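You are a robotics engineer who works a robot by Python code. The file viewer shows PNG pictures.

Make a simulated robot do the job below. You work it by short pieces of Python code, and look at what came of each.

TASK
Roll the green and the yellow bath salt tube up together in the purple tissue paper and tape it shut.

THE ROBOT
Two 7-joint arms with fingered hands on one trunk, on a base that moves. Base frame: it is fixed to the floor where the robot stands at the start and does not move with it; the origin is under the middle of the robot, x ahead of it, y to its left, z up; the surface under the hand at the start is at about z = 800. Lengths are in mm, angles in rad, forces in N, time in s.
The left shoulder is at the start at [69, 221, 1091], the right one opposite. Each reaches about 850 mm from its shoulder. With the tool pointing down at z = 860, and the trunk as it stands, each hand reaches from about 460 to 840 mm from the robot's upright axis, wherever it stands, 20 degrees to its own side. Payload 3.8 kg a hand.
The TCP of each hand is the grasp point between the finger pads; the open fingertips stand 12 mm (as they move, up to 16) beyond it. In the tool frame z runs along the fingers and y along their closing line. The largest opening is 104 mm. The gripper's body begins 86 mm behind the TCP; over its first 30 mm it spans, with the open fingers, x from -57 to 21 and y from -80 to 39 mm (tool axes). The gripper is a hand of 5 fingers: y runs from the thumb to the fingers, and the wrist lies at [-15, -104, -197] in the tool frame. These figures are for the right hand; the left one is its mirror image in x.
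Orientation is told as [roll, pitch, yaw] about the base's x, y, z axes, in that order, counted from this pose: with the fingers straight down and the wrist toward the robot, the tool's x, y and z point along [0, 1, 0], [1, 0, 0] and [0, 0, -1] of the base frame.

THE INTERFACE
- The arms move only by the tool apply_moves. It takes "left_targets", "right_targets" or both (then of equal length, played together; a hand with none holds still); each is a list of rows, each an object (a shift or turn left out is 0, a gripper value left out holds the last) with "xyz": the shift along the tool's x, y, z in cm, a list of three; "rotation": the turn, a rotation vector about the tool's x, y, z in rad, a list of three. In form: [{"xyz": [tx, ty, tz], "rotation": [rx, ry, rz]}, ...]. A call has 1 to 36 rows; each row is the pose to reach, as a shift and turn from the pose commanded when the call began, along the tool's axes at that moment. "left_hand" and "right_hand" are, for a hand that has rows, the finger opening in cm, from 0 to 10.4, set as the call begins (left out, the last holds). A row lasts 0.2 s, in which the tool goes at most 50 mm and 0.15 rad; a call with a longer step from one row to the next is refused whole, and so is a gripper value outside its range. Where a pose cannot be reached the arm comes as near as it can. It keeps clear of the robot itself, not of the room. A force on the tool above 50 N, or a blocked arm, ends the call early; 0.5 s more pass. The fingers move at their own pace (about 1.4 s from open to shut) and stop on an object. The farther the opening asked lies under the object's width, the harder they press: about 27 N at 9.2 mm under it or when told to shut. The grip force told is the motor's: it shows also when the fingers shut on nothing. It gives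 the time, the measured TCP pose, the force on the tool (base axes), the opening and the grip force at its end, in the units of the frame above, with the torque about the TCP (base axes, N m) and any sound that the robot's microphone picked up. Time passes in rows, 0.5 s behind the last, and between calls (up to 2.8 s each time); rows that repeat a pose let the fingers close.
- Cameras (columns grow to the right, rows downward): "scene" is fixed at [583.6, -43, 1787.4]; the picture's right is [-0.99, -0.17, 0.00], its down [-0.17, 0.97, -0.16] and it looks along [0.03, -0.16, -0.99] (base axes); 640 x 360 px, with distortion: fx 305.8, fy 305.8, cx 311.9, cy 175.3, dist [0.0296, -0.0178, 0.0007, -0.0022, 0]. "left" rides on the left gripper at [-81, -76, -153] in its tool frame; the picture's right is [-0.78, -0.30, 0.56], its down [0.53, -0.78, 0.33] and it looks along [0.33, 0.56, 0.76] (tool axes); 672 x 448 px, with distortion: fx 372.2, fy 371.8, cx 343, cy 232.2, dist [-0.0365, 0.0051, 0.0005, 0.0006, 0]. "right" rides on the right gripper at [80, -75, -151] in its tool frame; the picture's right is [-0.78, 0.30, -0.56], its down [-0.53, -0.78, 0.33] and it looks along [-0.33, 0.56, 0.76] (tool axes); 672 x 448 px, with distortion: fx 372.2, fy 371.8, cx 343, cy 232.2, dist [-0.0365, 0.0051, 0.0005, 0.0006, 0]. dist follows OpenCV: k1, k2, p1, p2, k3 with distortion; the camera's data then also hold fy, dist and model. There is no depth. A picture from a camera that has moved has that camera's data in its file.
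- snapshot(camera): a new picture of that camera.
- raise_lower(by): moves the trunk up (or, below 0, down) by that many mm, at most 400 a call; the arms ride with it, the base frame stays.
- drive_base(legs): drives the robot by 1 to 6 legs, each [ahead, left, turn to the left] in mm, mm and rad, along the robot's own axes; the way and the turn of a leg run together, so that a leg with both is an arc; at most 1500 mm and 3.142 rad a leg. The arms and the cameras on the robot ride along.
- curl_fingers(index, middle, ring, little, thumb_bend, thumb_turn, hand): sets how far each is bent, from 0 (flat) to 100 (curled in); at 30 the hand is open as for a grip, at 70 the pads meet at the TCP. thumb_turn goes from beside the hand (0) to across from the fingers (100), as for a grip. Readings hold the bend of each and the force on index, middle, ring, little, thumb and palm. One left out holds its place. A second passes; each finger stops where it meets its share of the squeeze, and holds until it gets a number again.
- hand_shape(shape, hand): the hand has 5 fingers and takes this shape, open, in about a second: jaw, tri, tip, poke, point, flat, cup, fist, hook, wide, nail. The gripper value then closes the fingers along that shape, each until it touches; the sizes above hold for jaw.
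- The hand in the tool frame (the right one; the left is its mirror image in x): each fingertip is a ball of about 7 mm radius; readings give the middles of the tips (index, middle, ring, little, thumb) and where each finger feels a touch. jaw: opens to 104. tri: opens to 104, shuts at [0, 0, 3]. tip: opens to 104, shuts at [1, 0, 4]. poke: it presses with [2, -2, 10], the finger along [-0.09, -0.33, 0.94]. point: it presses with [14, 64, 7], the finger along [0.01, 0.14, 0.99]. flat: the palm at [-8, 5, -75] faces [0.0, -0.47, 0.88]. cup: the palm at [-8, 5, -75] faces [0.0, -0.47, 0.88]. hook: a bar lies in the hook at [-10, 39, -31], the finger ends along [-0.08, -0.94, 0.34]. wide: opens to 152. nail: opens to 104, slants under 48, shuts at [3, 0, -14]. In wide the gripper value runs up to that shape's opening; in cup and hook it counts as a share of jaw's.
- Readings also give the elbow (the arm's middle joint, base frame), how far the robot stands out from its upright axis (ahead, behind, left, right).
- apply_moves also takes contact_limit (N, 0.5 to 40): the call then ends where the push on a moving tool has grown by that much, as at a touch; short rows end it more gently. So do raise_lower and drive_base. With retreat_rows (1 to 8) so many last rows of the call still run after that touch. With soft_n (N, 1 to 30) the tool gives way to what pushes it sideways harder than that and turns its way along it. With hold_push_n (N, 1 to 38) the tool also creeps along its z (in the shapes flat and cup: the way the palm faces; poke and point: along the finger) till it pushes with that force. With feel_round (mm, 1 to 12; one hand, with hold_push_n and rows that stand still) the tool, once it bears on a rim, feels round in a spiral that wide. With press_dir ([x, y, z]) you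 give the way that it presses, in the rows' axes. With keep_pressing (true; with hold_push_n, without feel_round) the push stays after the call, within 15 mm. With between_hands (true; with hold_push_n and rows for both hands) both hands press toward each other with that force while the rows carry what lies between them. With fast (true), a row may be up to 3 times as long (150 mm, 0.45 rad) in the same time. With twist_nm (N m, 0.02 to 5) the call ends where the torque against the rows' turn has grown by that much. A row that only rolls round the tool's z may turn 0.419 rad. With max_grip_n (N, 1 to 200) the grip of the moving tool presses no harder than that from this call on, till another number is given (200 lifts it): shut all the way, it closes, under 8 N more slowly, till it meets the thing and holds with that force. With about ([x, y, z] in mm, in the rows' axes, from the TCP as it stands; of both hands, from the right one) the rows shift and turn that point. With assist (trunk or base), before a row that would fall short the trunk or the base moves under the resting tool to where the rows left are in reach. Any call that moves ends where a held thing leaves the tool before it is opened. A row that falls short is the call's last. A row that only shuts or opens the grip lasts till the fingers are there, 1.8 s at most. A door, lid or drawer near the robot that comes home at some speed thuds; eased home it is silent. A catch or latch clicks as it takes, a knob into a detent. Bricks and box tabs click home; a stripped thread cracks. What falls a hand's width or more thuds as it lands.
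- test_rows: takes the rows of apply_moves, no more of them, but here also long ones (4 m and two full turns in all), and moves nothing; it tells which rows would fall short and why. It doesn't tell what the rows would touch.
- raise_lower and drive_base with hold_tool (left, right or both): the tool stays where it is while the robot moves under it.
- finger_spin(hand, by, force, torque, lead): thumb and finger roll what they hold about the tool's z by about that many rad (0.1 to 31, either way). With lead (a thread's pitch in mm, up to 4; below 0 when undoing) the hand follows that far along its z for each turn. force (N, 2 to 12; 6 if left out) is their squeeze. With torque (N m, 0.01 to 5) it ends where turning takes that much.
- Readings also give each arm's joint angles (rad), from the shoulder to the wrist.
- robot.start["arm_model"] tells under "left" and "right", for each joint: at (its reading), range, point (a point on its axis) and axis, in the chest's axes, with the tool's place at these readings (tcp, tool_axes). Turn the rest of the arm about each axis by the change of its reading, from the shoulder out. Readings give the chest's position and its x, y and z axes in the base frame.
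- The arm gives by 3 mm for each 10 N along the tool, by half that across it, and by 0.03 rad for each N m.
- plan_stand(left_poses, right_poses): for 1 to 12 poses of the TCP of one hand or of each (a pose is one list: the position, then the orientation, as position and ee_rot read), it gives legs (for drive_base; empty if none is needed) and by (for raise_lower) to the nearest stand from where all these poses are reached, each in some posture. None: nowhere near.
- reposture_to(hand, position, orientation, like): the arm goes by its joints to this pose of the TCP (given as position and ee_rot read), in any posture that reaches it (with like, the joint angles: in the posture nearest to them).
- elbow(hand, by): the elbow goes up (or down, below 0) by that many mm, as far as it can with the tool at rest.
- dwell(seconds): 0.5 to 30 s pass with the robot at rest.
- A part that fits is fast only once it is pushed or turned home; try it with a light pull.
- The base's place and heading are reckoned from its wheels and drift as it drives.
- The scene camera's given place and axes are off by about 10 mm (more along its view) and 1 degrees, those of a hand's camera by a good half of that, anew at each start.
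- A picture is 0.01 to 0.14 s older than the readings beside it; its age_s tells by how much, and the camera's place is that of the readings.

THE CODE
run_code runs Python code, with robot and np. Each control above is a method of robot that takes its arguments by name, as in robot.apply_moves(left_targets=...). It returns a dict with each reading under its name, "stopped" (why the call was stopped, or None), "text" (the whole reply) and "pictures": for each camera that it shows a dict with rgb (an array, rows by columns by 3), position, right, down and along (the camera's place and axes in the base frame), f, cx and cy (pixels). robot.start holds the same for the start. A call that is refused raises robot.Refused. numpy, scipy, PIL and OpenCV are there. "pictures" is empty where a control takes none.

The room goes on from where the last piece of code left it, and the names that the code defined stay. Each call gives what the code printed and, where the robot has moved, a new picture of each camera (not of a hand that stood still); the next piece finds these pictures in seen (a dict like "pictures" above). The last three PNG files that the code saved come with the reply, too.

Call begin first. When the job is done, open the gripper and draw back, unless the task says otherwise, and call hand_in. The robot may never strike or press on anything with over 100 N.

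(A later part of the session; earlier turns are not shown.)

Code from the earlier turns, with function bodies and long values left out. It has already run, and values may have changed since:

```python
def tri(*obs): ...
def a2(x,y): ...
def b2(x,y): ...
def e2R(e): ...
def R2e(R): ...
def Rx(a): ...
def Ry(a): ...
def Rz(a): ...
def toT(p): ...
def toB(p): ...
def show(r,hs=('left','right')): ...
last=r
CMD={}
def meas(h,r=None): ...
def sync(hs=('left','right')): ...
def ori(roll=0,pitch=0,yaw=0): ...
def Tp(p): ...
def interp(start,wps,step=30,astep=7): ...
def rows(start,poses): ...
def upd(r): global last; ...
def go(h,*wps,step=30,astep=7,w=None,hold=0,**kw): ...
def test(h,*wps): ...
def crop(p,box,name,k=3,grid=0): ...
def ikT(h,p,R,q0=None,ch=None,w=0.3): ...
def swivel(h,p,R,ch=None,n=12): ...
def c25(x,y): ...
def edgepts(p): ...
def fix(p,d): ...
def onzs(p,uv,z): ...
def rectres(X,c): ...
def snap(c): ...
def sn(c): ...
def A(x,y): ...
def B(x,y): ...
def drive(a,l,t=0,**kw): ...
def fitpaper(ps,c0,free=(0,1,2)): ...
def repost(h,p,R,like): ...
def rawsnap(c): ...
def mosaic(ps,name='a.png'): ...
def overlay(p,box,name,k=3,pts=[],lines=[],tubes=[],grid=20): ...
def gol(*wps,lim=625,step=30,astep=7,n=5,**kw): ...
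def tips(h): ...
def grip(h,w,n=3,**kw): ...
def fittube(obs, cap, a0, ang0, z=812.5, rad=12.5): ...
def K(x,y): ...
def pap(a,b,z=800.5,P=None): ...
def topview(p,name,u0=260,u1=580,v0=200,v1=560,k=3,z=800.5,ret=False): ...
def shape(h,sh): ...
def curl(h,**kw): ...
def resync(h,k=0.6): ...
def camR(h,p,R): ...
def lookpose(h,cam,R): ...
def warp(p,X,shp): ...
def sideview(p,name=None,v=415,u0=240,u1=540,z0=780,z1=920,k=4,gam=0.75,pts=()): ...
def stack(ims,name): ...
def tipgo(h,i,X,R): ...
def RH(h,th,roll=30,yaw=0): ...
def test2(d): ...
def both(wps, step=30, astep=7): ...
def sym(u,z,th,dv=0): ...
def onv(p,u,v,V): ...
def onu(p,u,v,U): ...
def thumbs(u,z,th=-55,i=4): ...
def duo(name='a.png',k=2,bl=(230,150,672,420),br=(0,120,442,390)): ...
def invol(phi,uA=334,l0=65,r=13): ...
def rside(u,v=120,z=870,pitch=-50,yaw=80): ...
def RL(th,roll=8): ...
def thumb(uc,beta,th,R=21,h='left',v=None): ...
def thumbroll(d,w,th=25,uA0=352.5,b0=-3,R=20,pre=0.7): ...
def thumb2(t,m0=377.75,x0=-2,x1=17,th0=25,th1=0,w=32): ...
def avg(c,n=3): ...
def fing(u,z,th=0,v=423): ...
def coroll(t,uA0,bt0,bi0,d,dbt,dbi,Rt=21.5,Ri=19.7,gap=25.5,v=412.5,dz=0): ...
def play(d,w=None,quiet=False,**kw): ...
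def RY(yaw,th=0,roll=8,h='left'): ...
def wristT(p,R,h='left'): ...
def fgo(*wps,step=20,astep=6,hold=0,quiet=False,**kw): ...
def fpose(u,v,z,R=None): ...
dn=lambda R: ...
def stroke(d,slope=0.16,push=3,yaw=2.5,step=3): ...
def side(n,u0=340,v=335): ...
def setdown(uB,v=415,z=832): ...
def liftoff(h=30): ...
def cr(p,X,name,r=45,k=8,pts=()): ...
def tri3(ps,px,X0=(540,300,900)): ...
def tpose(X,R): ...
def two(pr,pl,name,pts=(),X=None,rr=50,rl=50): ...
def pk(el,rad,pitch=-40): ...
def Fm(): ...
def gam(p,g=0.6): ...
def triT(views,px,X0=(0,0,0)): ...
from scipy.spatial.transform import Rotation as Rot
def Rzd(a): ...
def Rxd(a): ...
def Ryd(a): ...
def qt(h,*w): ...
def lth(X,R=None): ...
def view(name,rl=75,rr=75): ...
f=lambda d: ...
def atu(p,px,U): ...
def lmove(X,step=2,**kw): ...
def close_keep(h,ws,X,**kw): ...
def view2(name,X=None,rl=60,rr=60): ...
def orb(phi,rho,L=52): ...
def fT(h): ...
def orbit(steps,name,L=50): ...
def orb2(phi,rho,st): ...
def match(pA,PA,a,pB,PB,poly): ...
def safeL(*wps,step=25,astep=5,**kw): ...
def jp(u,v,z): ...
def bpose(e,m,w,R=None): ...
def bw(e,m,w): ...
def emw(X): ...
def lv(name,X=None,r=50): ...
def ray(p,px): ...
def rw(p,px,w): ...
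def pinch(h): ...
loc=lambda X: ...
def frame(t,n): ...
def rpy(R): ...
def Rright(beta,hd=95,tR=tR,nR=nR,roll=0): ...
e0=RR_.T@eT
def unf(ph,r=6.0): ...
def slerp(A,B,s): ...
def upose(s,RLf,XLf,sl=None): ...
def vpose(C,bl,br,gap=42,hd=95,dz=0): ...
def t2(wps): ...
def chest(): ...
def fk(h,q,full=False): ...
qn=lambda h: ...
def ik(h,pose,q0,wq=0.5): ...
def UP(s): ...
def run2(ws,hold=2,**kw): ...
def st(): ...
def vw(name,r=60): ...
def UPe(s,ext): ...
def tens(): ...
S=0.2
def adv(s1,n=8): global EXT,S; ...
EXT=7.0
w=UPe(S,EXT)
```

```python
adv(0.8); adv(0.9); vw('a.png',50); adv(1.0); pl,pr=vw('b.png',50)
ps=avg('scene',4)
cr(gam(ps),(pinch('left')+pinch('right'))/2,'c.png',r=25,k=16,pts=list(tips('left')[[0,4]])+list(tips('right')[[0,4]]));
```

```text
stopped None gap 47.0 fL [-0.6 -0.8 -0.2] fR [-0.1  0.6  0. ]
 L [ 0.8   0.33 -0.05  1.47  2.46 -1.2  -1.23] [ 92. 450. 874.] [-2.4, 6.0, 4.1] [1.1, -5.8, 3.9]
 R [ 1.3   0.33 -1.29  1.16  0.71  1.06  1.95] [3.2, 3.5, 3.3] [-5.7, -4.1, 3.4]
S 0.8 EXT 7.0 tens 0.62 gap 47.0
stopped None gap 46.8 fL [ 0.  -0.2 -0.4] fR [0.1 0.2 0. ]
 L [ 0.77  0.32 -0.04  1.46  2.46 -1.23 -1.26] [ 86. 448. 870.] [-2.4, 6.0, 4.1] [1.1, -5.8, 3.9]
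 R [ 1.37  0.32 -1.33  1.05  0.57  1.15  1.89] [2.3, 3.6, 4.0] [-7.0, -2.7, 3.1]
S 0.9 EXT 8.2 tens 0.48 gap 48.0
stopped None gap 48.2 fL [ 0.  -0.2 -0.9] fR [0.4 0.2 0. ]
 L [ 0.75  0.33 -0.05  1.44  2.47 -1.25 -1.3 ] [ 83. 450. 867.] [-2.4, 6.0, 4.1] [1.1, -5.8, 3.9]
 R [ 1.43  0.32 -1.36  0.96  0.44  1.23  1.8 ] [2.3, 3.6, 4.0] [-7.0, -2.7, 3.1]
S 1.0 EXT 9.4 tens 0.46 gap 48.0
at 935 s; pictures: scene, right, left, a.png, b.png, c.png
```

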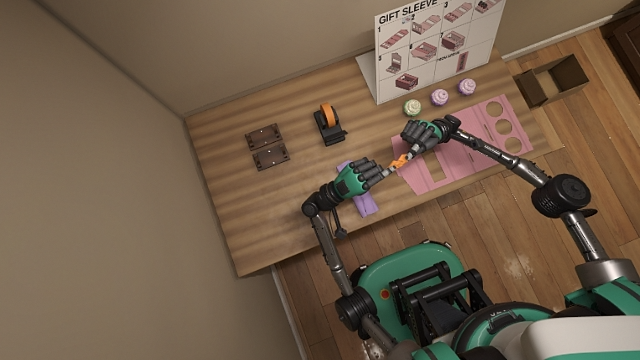

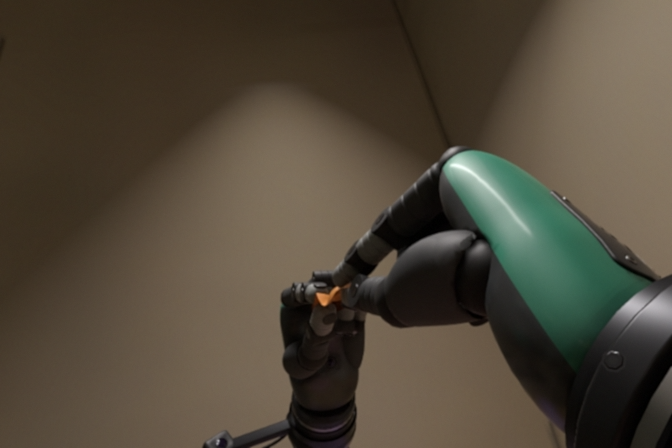

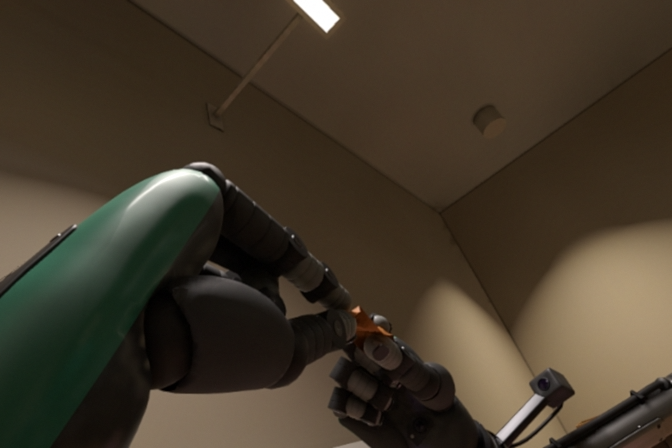

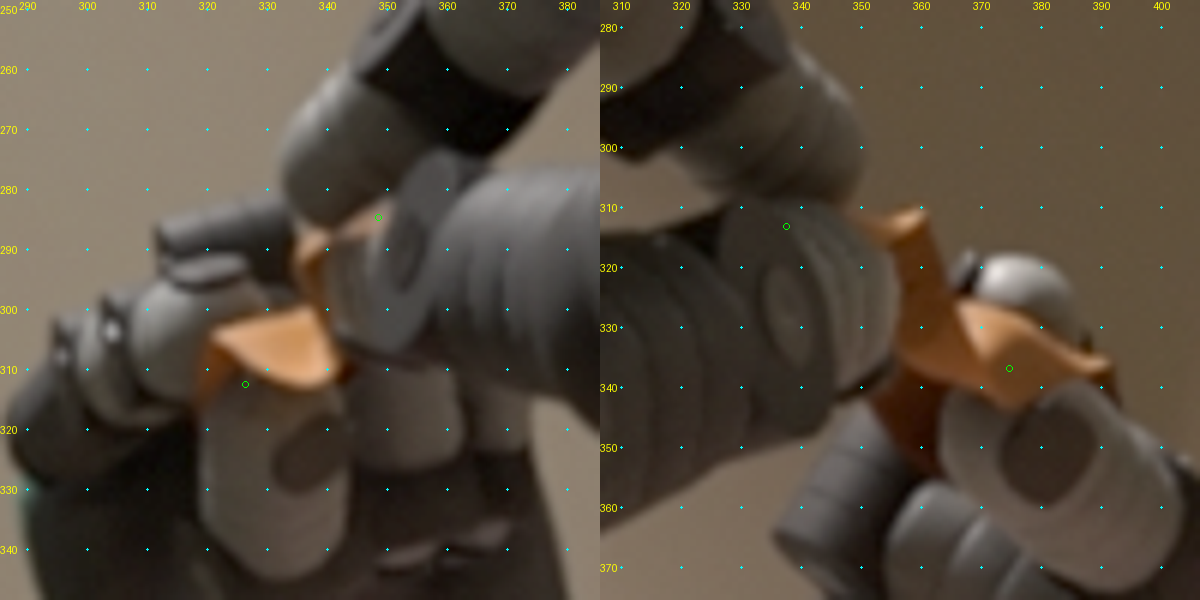

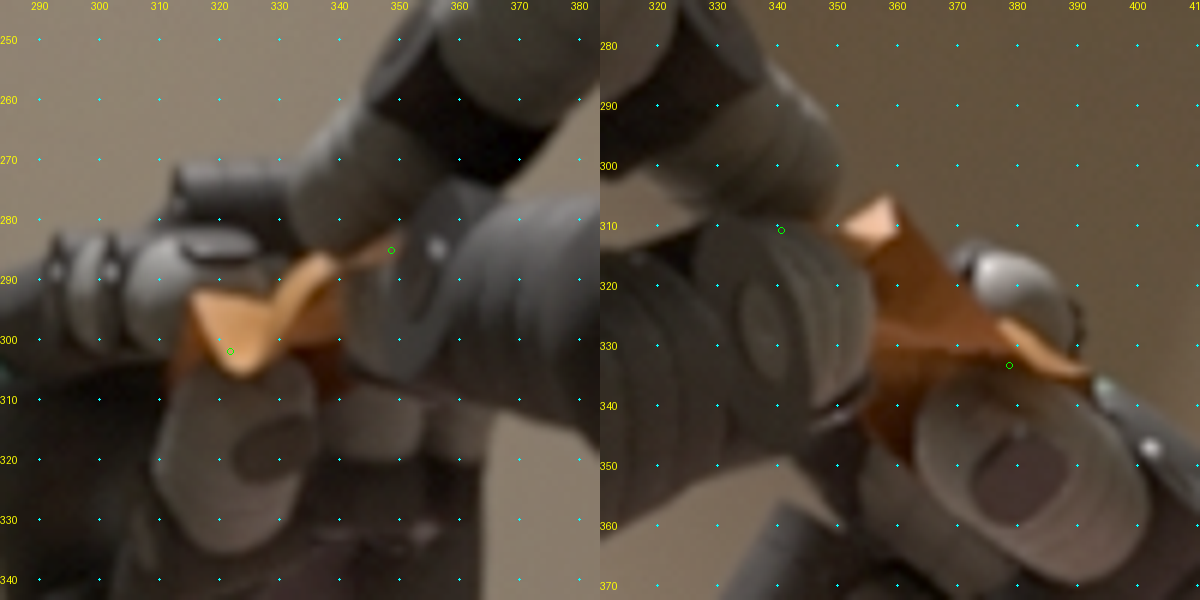

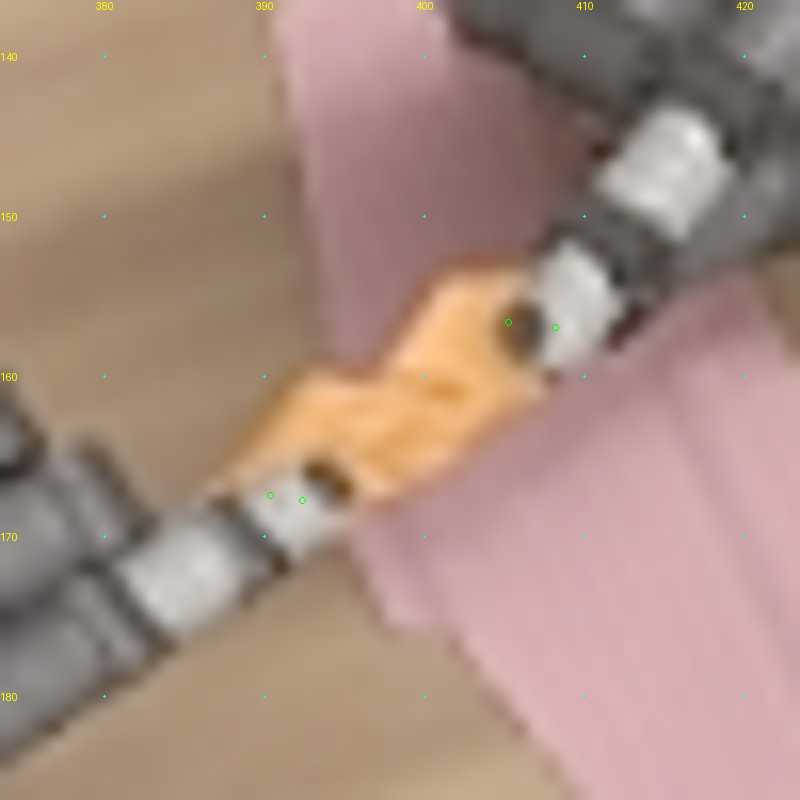

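```python
def sv(name,r=22):
    ps=avg('scene',4)
    cr(gam(ps,1.3),(pinch('left')+pinch('right'))/2,name,r=r,k=400//r,pts=list(tips('left')[[0,4]])+list(tips('right')[[0,4]])); return ps
print(pinch('left'),pinch('right'),rpy(CMD['left'][1]),rpy(CMD['right'][1]))
for i in range(3):
    EXT+=1.0
    w=UPe(S,EXT); play({'right':[w['right']]*4},quiet=True)
    print(EXT,round(tens(),2),np.linalg.norm(pinch('left')-pinch('right')).round(1),last['right_fingertips'][0],last['right_fingertips'][4])
    if tens()>1.4: break
pl,pr=vw('a.png',40); ps=sv('b.png')
```

```text
solution.py:74: UserWarning: Gimbal lock detected. Setting third angle to zero since it is not possible to uniquely determine all angles.
[ 399.2   249.76 1073.88] [ 410.37  203.23 1070.44] [-85. -90.   0.] [103.55 -59.69  14.58]
10.399999999999999 1.05 48.5 [2.3, 3.6, 4.0] [-7.0, -2.7, 3.1]
11.399999999999999 1.21 49.1 [2.3, 3.6, 4.0] [-7.0, -2.7, 3.1]
12.399999999999999 1.5 49.6 [2.3, 3.6, 4.0] [-7.0, -2.7, 3.1]
at 938 s; pictures: scene, a.png, b.png
```

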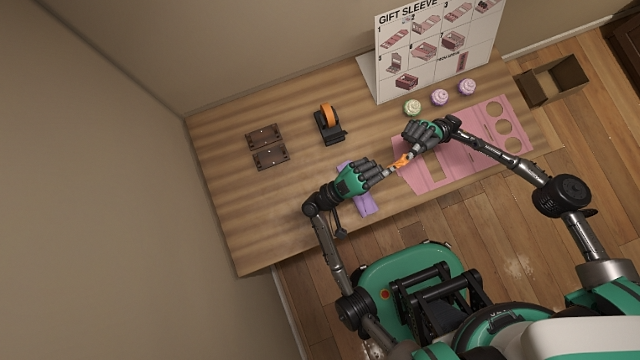

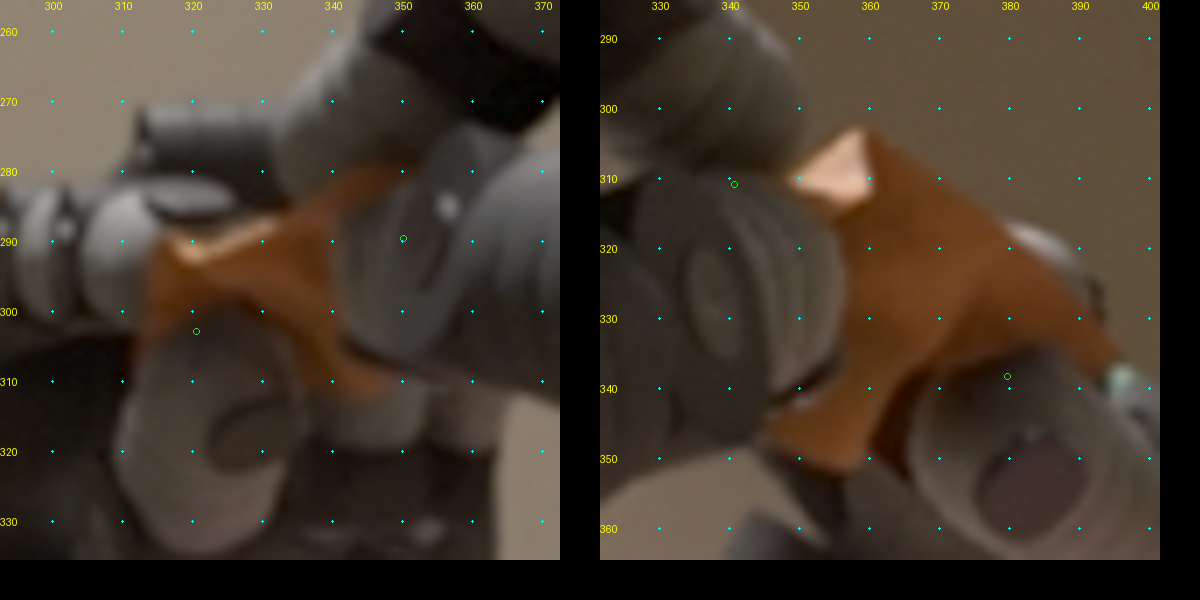

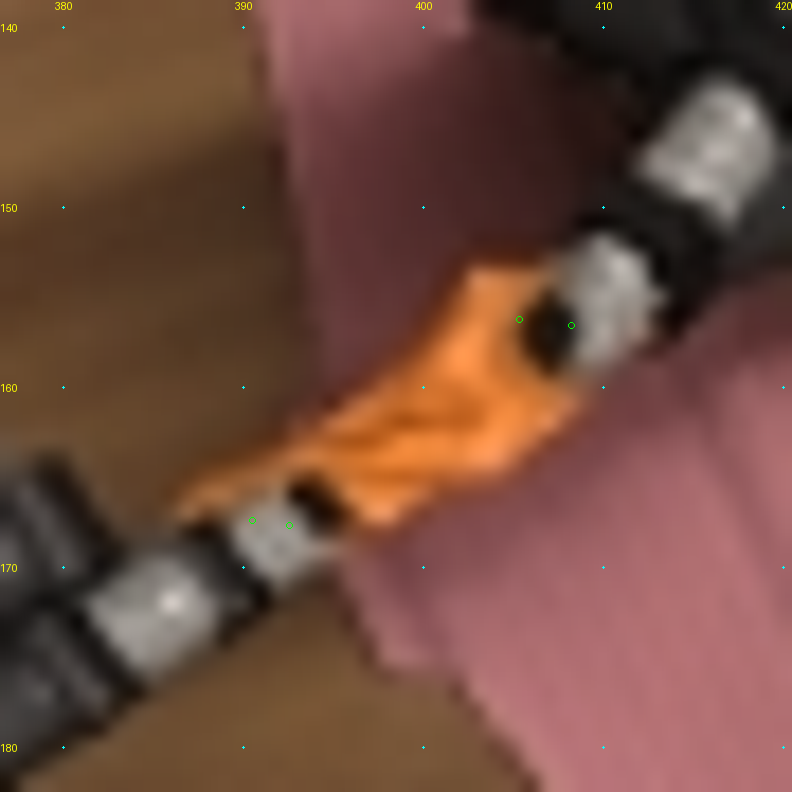

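```python
def rmove(d,n=4,**kw):
    p,R=CMD['right']; go('right',(p+np.array(d,float),R),step=2,hold=n,quiet=True,**kw)
def rep():
    d=pinch('left')-pinch('right')
    print('gap',np.linalg.norm(d).round(1),'hd',np.degrees(np.arctan2(d[1],d[0])).round(1),'dz',d[2].round(1),'T',round(tens(),2),'tipsR',last['right_fingertips'][0],last['right_fingertips'][4],'tipsL',last['left_fingertips'][0],last['left_fingertips'][4])
rmove((-7,0.5,0)); rep(); sv('a.png')
rmove((-7,-0.5,0)); rep(); sv('b.png'); pl,pr=vw('c.png',37)
```

```text
gap 49.3 hd 95.3 dz 3.9 T 2.27 tipsR [2.3, 3.6, 4.0] [-7.0, -2.7, 3.1] tipsL [-2.4, 6.0, 4.1] [1.1, -5.8, 3.9]
gap 49.2 hd 89.9 dz 5.1 T 3.59 tipsR [2.3, 3.6, 4.0] [-7.0, -2.7, 3.1] tipsL [-2.4, 6.0, 4.1] [1.1, -5.8, 3.9]
at 942 s; pictures: scene, right, a.png, b.png, c.png
```

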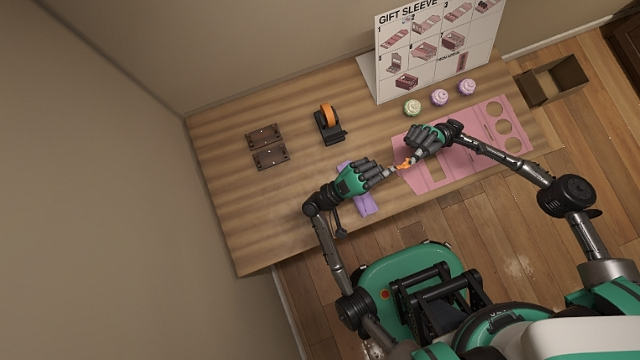

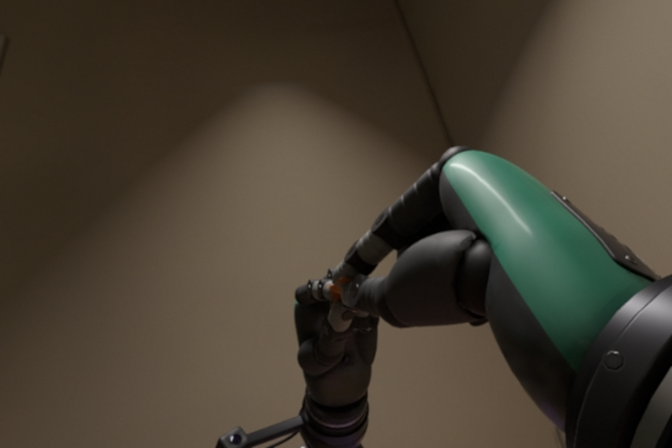

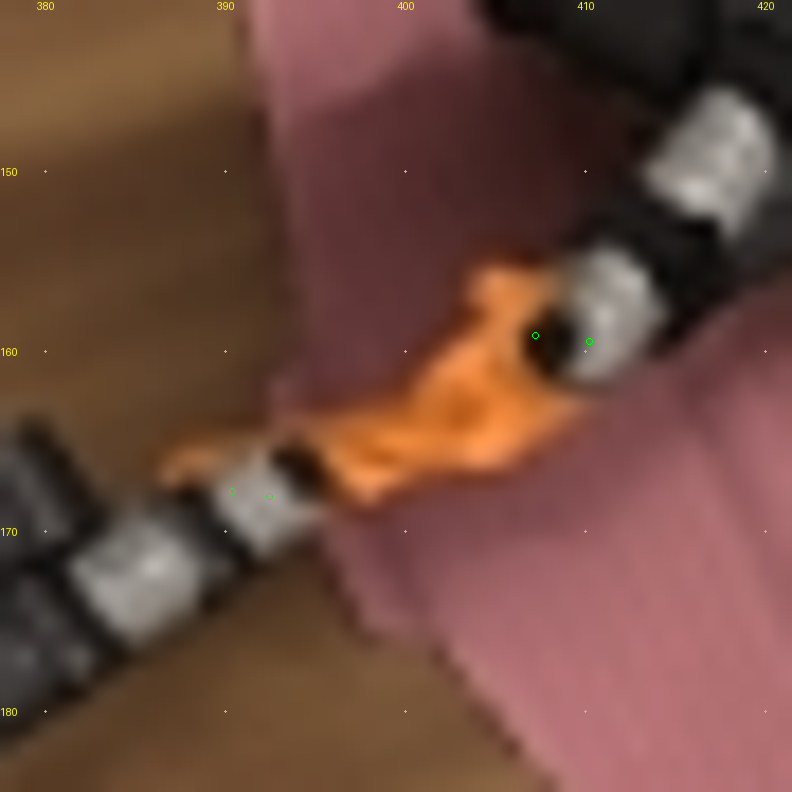

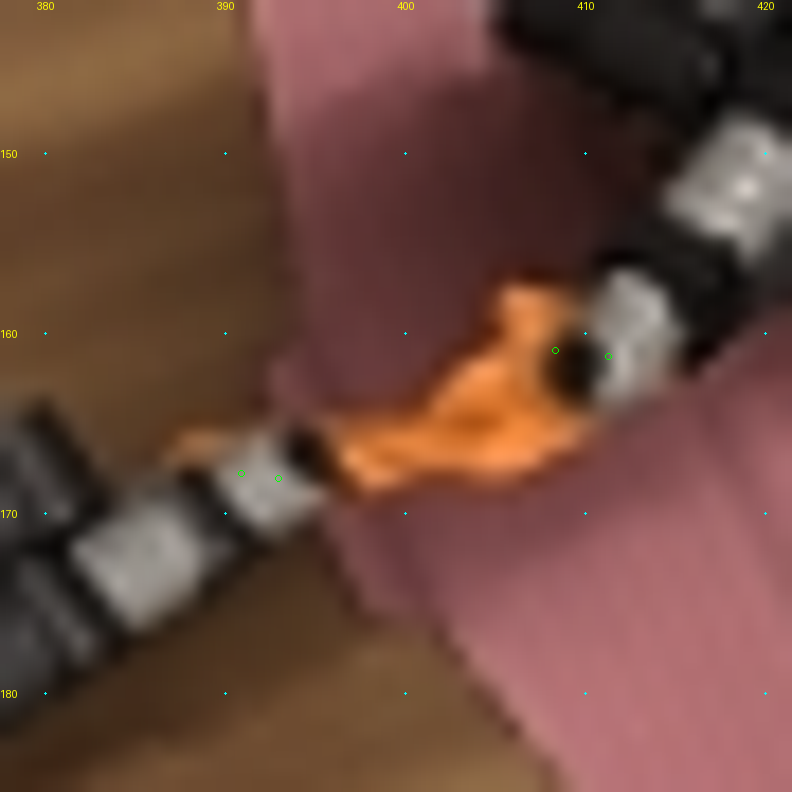

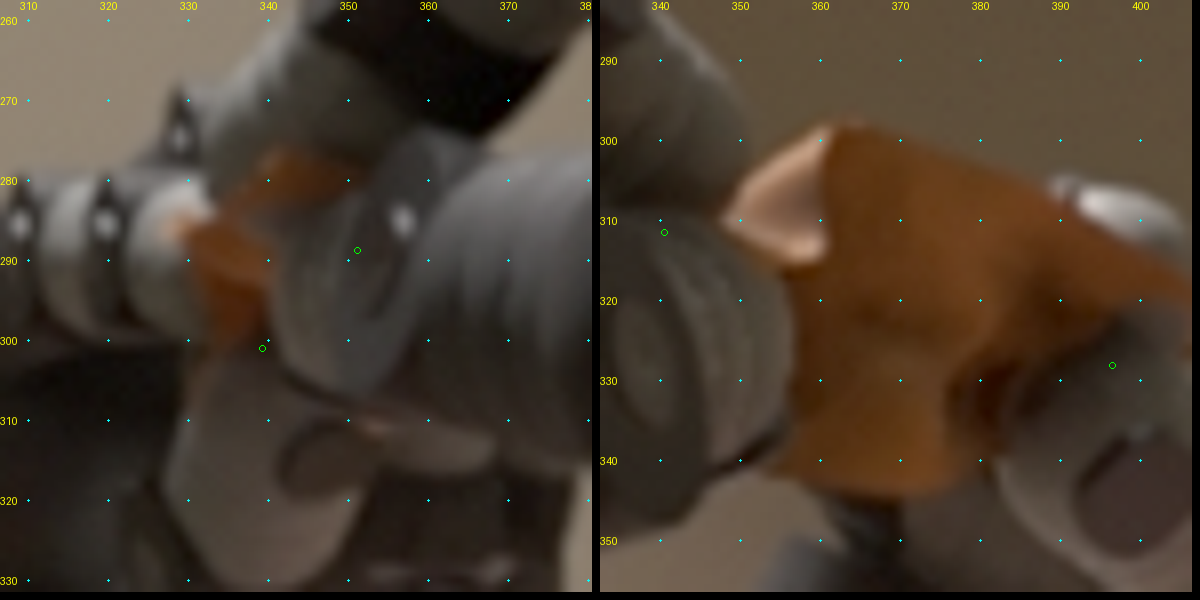

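```python
rmove((0,2.5,0),n=1); EXT=9.4
w=UPe(S,EXT); go('right',w['right'],step=2,hold=4,quiet=True); rep(); sv('a.png'); pl,pr=vw('b.png',37)
```

```text
gap 50.0 hd 103.4 dz 3.4 T 0.08 tipsR [2.3, 3.6, 4.0] [-7.0, -2.7, 3.1] tipsL [-2.4, 6.0, 4.1] [1.1, -5.8, 3.9]
at 945 s; pictures: scene, right, a.png, b.png
```

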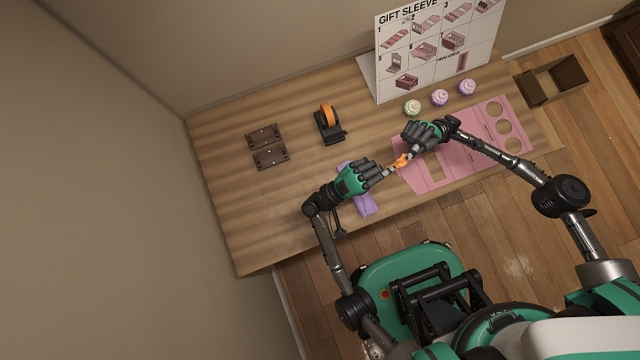

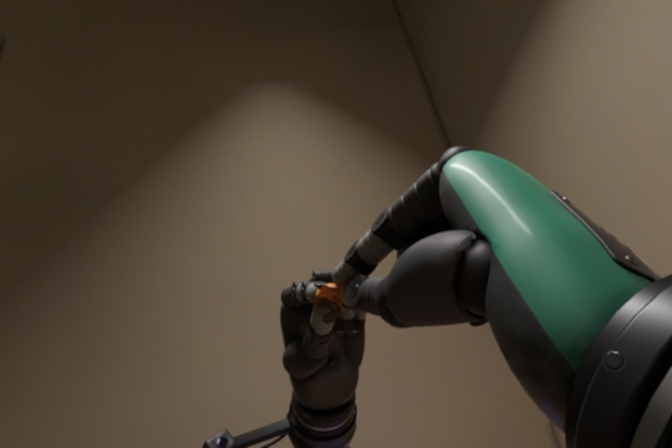

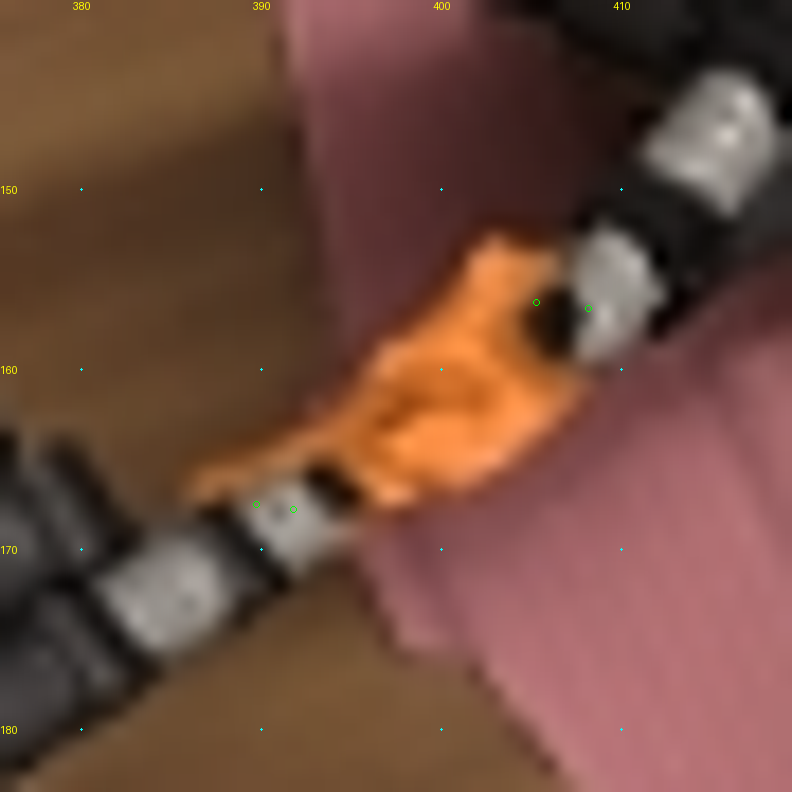

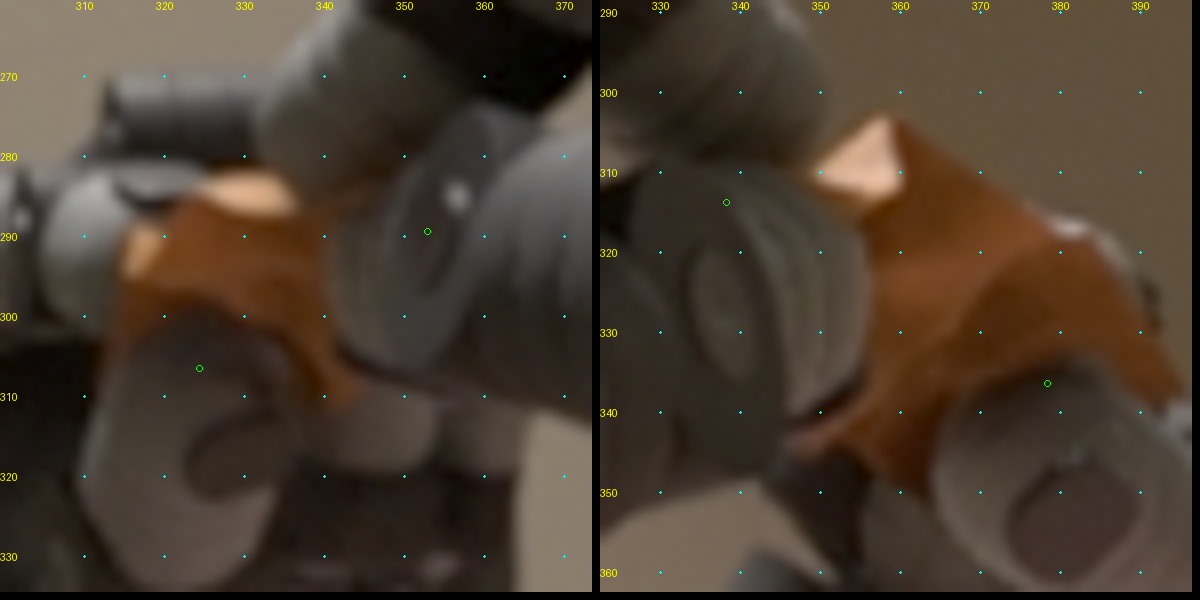

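```python
PO={'left':np.array([-0.6,0.1,4.0]),'right':np.array([-2.3,0.5,3.5])}
def rot(h,axis,deg,n=3,d=(0,0,0)):
    p,R=CMD[h]; X=p+R@PO[h]; ax=np.array(axis,float); ax/=np.linalg.norm(ax)
    k=int(abs(deg)/3)+1; ws=[]
    for i in range(1,k+1):
        Rn=Rot.from_rotvec(ax*np.radians(deg*i/k)).as_matrix()@R; ws.append((X+np.array(d)*i/k-Rn@PO[h],Rn))
    play({h:ws+[ws[-1]]*n},quiet=True)
rot('left',(0,0,1),-12); rep(); st(); sv('a.png'); pl,pr=vw('b.png',37)
```

```text
gap 50.3 hd 104.1 dz 3.5 T -0.22 tipsR [2.3, 3.6, 4.0] [-7.0, -2.7, 3.1] tipsL [-2.4, 6.0, 4.1] [1.1, -5.8, 3.9]
stopped None gap 50.3 fL [0.3 0.2 0. ] fR [ 0.2 -0.3  0.3]
 L [ 0.91  0.28 -0.08  1.2   2.5  -1.48 -1.23] [118. 436. 893.] [-2.4, 6.0, 4.1] [1.1, -5.8, 3.9]
 R [ 1.42  0.32 -1.35  0.97  0.43  1.22  1.8 ] [2.3, 3.6, 4.0] [-7.0, -2.7, 3.1]
at 947 s; pictures: scene, left, a.png, b.png
```

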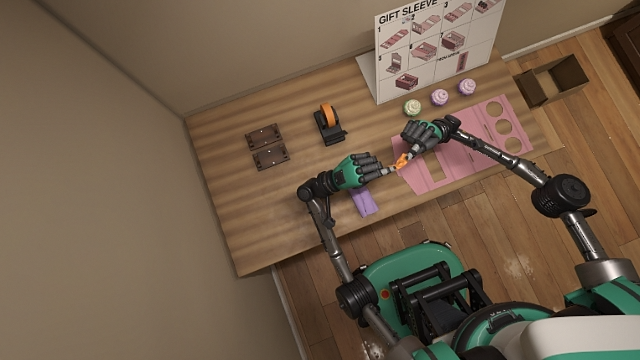

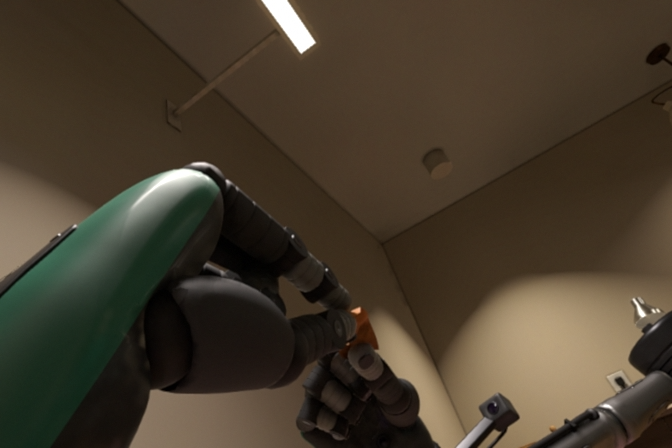

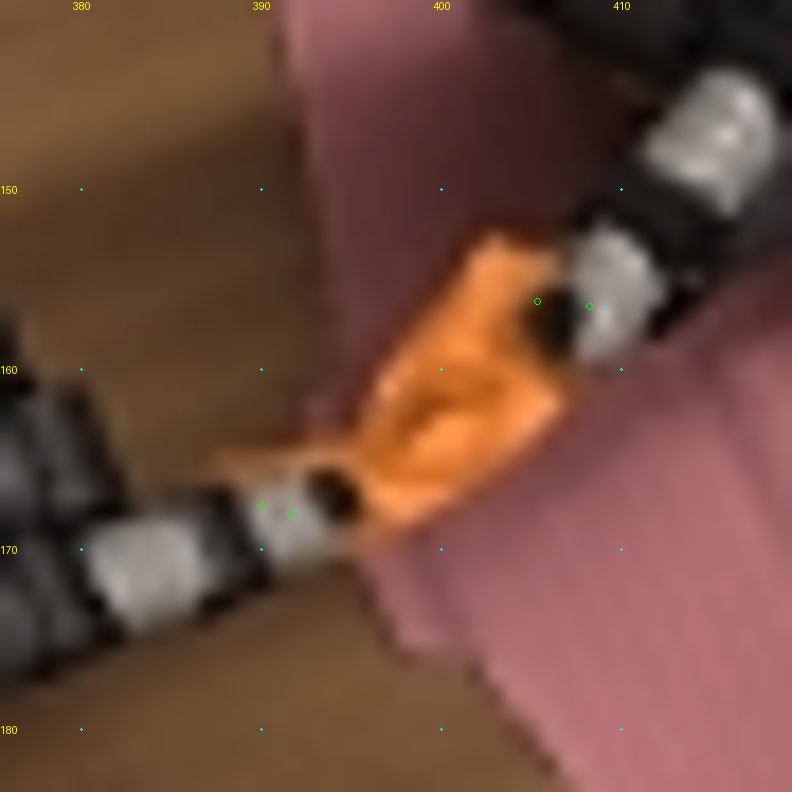

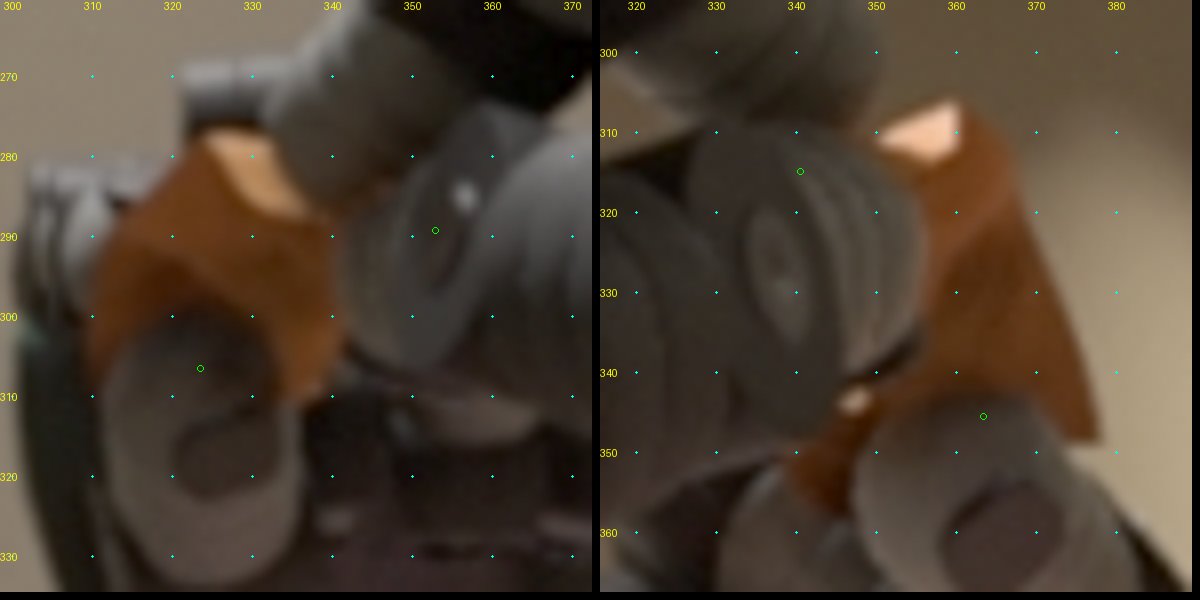

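```python
def edir():
    d=pinch('left')-pinch('right'); return d/np.linalg.norm(d)
def taut(T=0.6,h='right',mx=6):
    for i in range(mx):
        t=tens()
        if t<T-0.3: s=1.0
        elif t>T+0.6: s=-0.8
        else: break
        p,R=CMD[h]; play({h:[(p+edir()*s*(1 if h=='left' else -1),R)]*4},quiet=True)
    rep()
taut(); sv('a.png')
# raise far edge at the left: rotation about band axis
e=edir(); print(np.cross(e,[1,0,0]))
rot('left',e,-20); taut(); sv('b.png'); pl,pr=vw('c.png',37); st()
```

```text
gap 54.2 hd 104.0 dz 5.1 T 0.59 tipsR [2.3, 3.6, 4.0] [-7.0, -2.7, 3.1] tipsL [-2.4, 6.0, 4.1] [1.1, -5.8, 3.9]
[ 0.    0.09 -0.97]
gap 54.0 hd 103.6 dz 4.3 T 1.15 tipsR [2.3, 3.6, 4.0] [-7.0, -2.7, 3.1] tipsL [-2.4, 6.0, 4.1] [1.3, -4.9, 2.9]
stopped None gap 54.0 fL [ 0.2 -1.1 -0.4] fR [0.1 1.2 0.2]
 L [ 1.1   0.27 -0.11  0.99  2.42 -1.76 -1.47] [154. 429. 934.] [-2.4, 6.0, 4.1] [1.3, -4.9, 2.9]
 R [ 1.42  0.33 -1.35  0.97  0.43  1.23  1.81] [2.3, 3.6, 4.0] [-7.0, -2.7, 3.1]
at 954 s; pictures: scene, right, left, a.png, b.png, c.png
```

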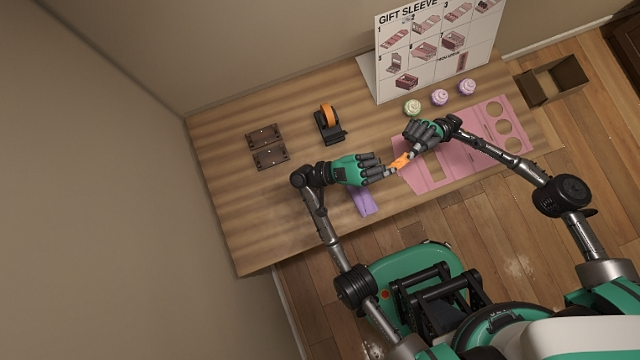

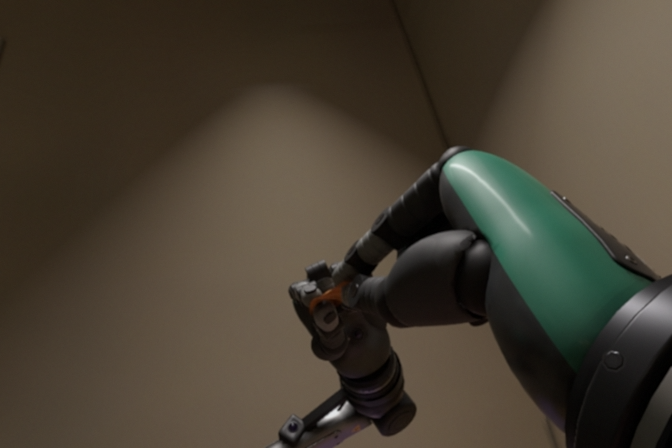

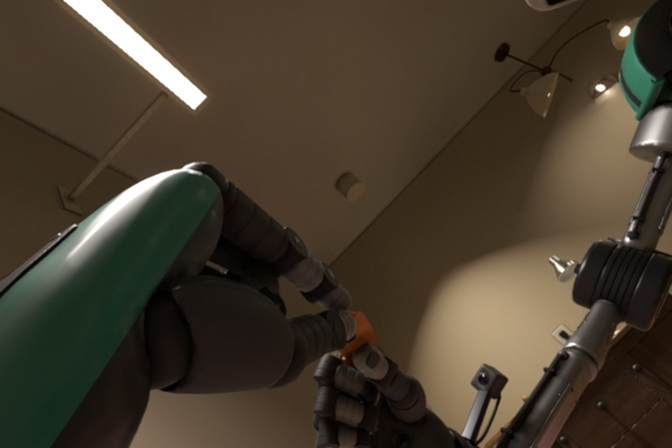

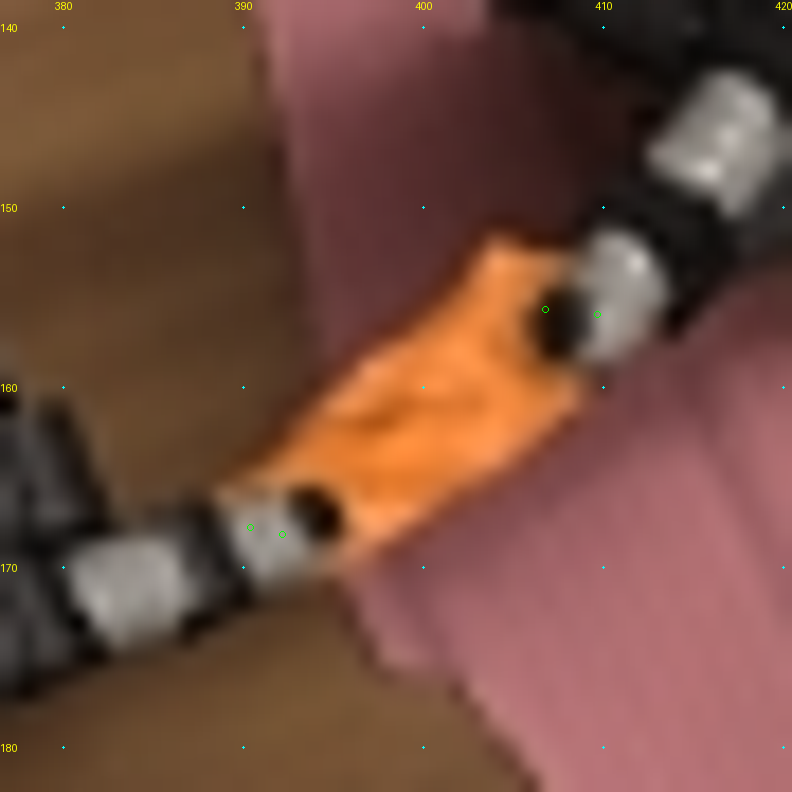

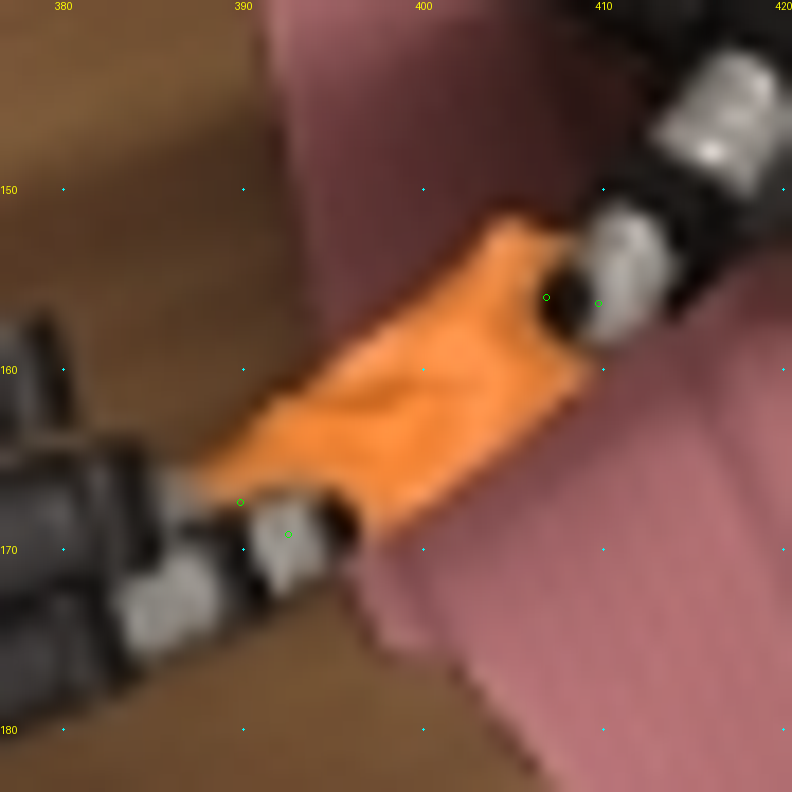

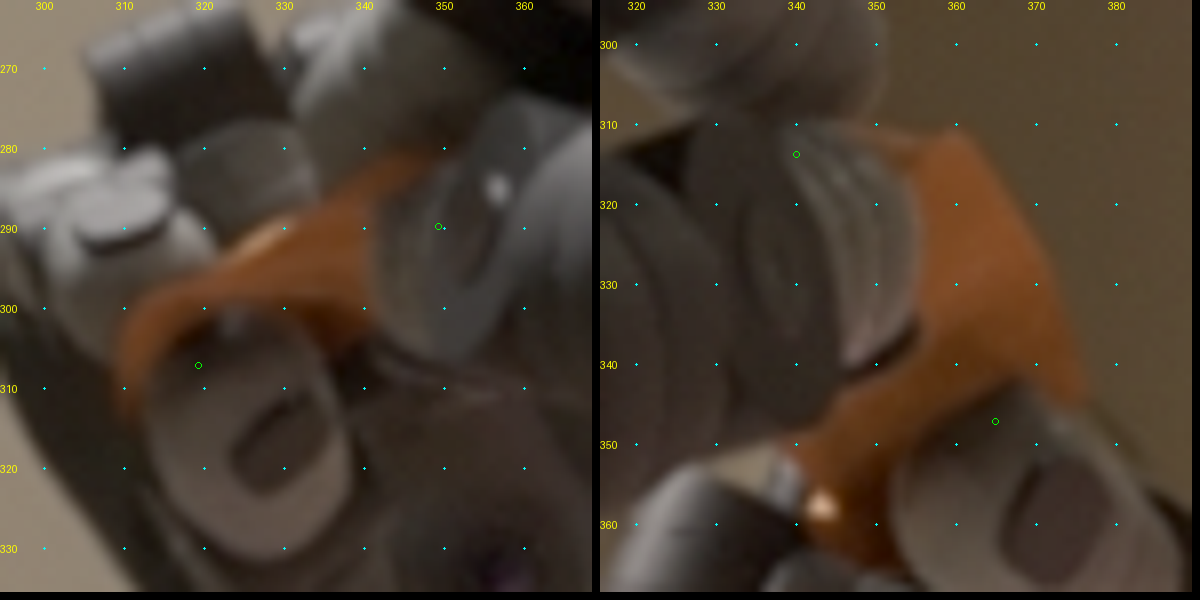

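```python
p,R=CMD['right']; play({'right':[(p+edir()*0.8,R)]*4},quiet=True); rep()
pl=avg('left',3); pr=avg('right',3); ps=avg('scene',3)
X=(pinch('left')+pinch('right'))/2
cr(gam(pl,0.55),X+[0,20,10],'a.png',r=125,k=4); cr(gam(pr,0.55),X+[0,-20,10],'b.png',r=125,k=4); cr(gam(ps,0.8),X,'c.png',r=55,k=9);
eB=edir(); print(eB, CMD['left'][1],CMD['right'][1])
```

```text
gap 54.0 hd 103.7 dz 4.4 T 0.99 tipsR [2.3, 3.6, 4.0] [-7.0, -2.7, 3.1] tipsL [-2.4, 6.0, 4.1] [1.3, -4.9, 2.9]
[-0.24  0.97  0.08] [[ 0.93 -0.33 -0.13]
 [-0.17 -0.08 -0.98]
 [ 0.32  0.94 -0.13]] [[-0.75  0.49 -0.44]
 [-0.44  0.13  0.89]
 [ 0.49  0.86  0.12]]
at 955 s; pictures: scene, a.png, b.png, c.png
```

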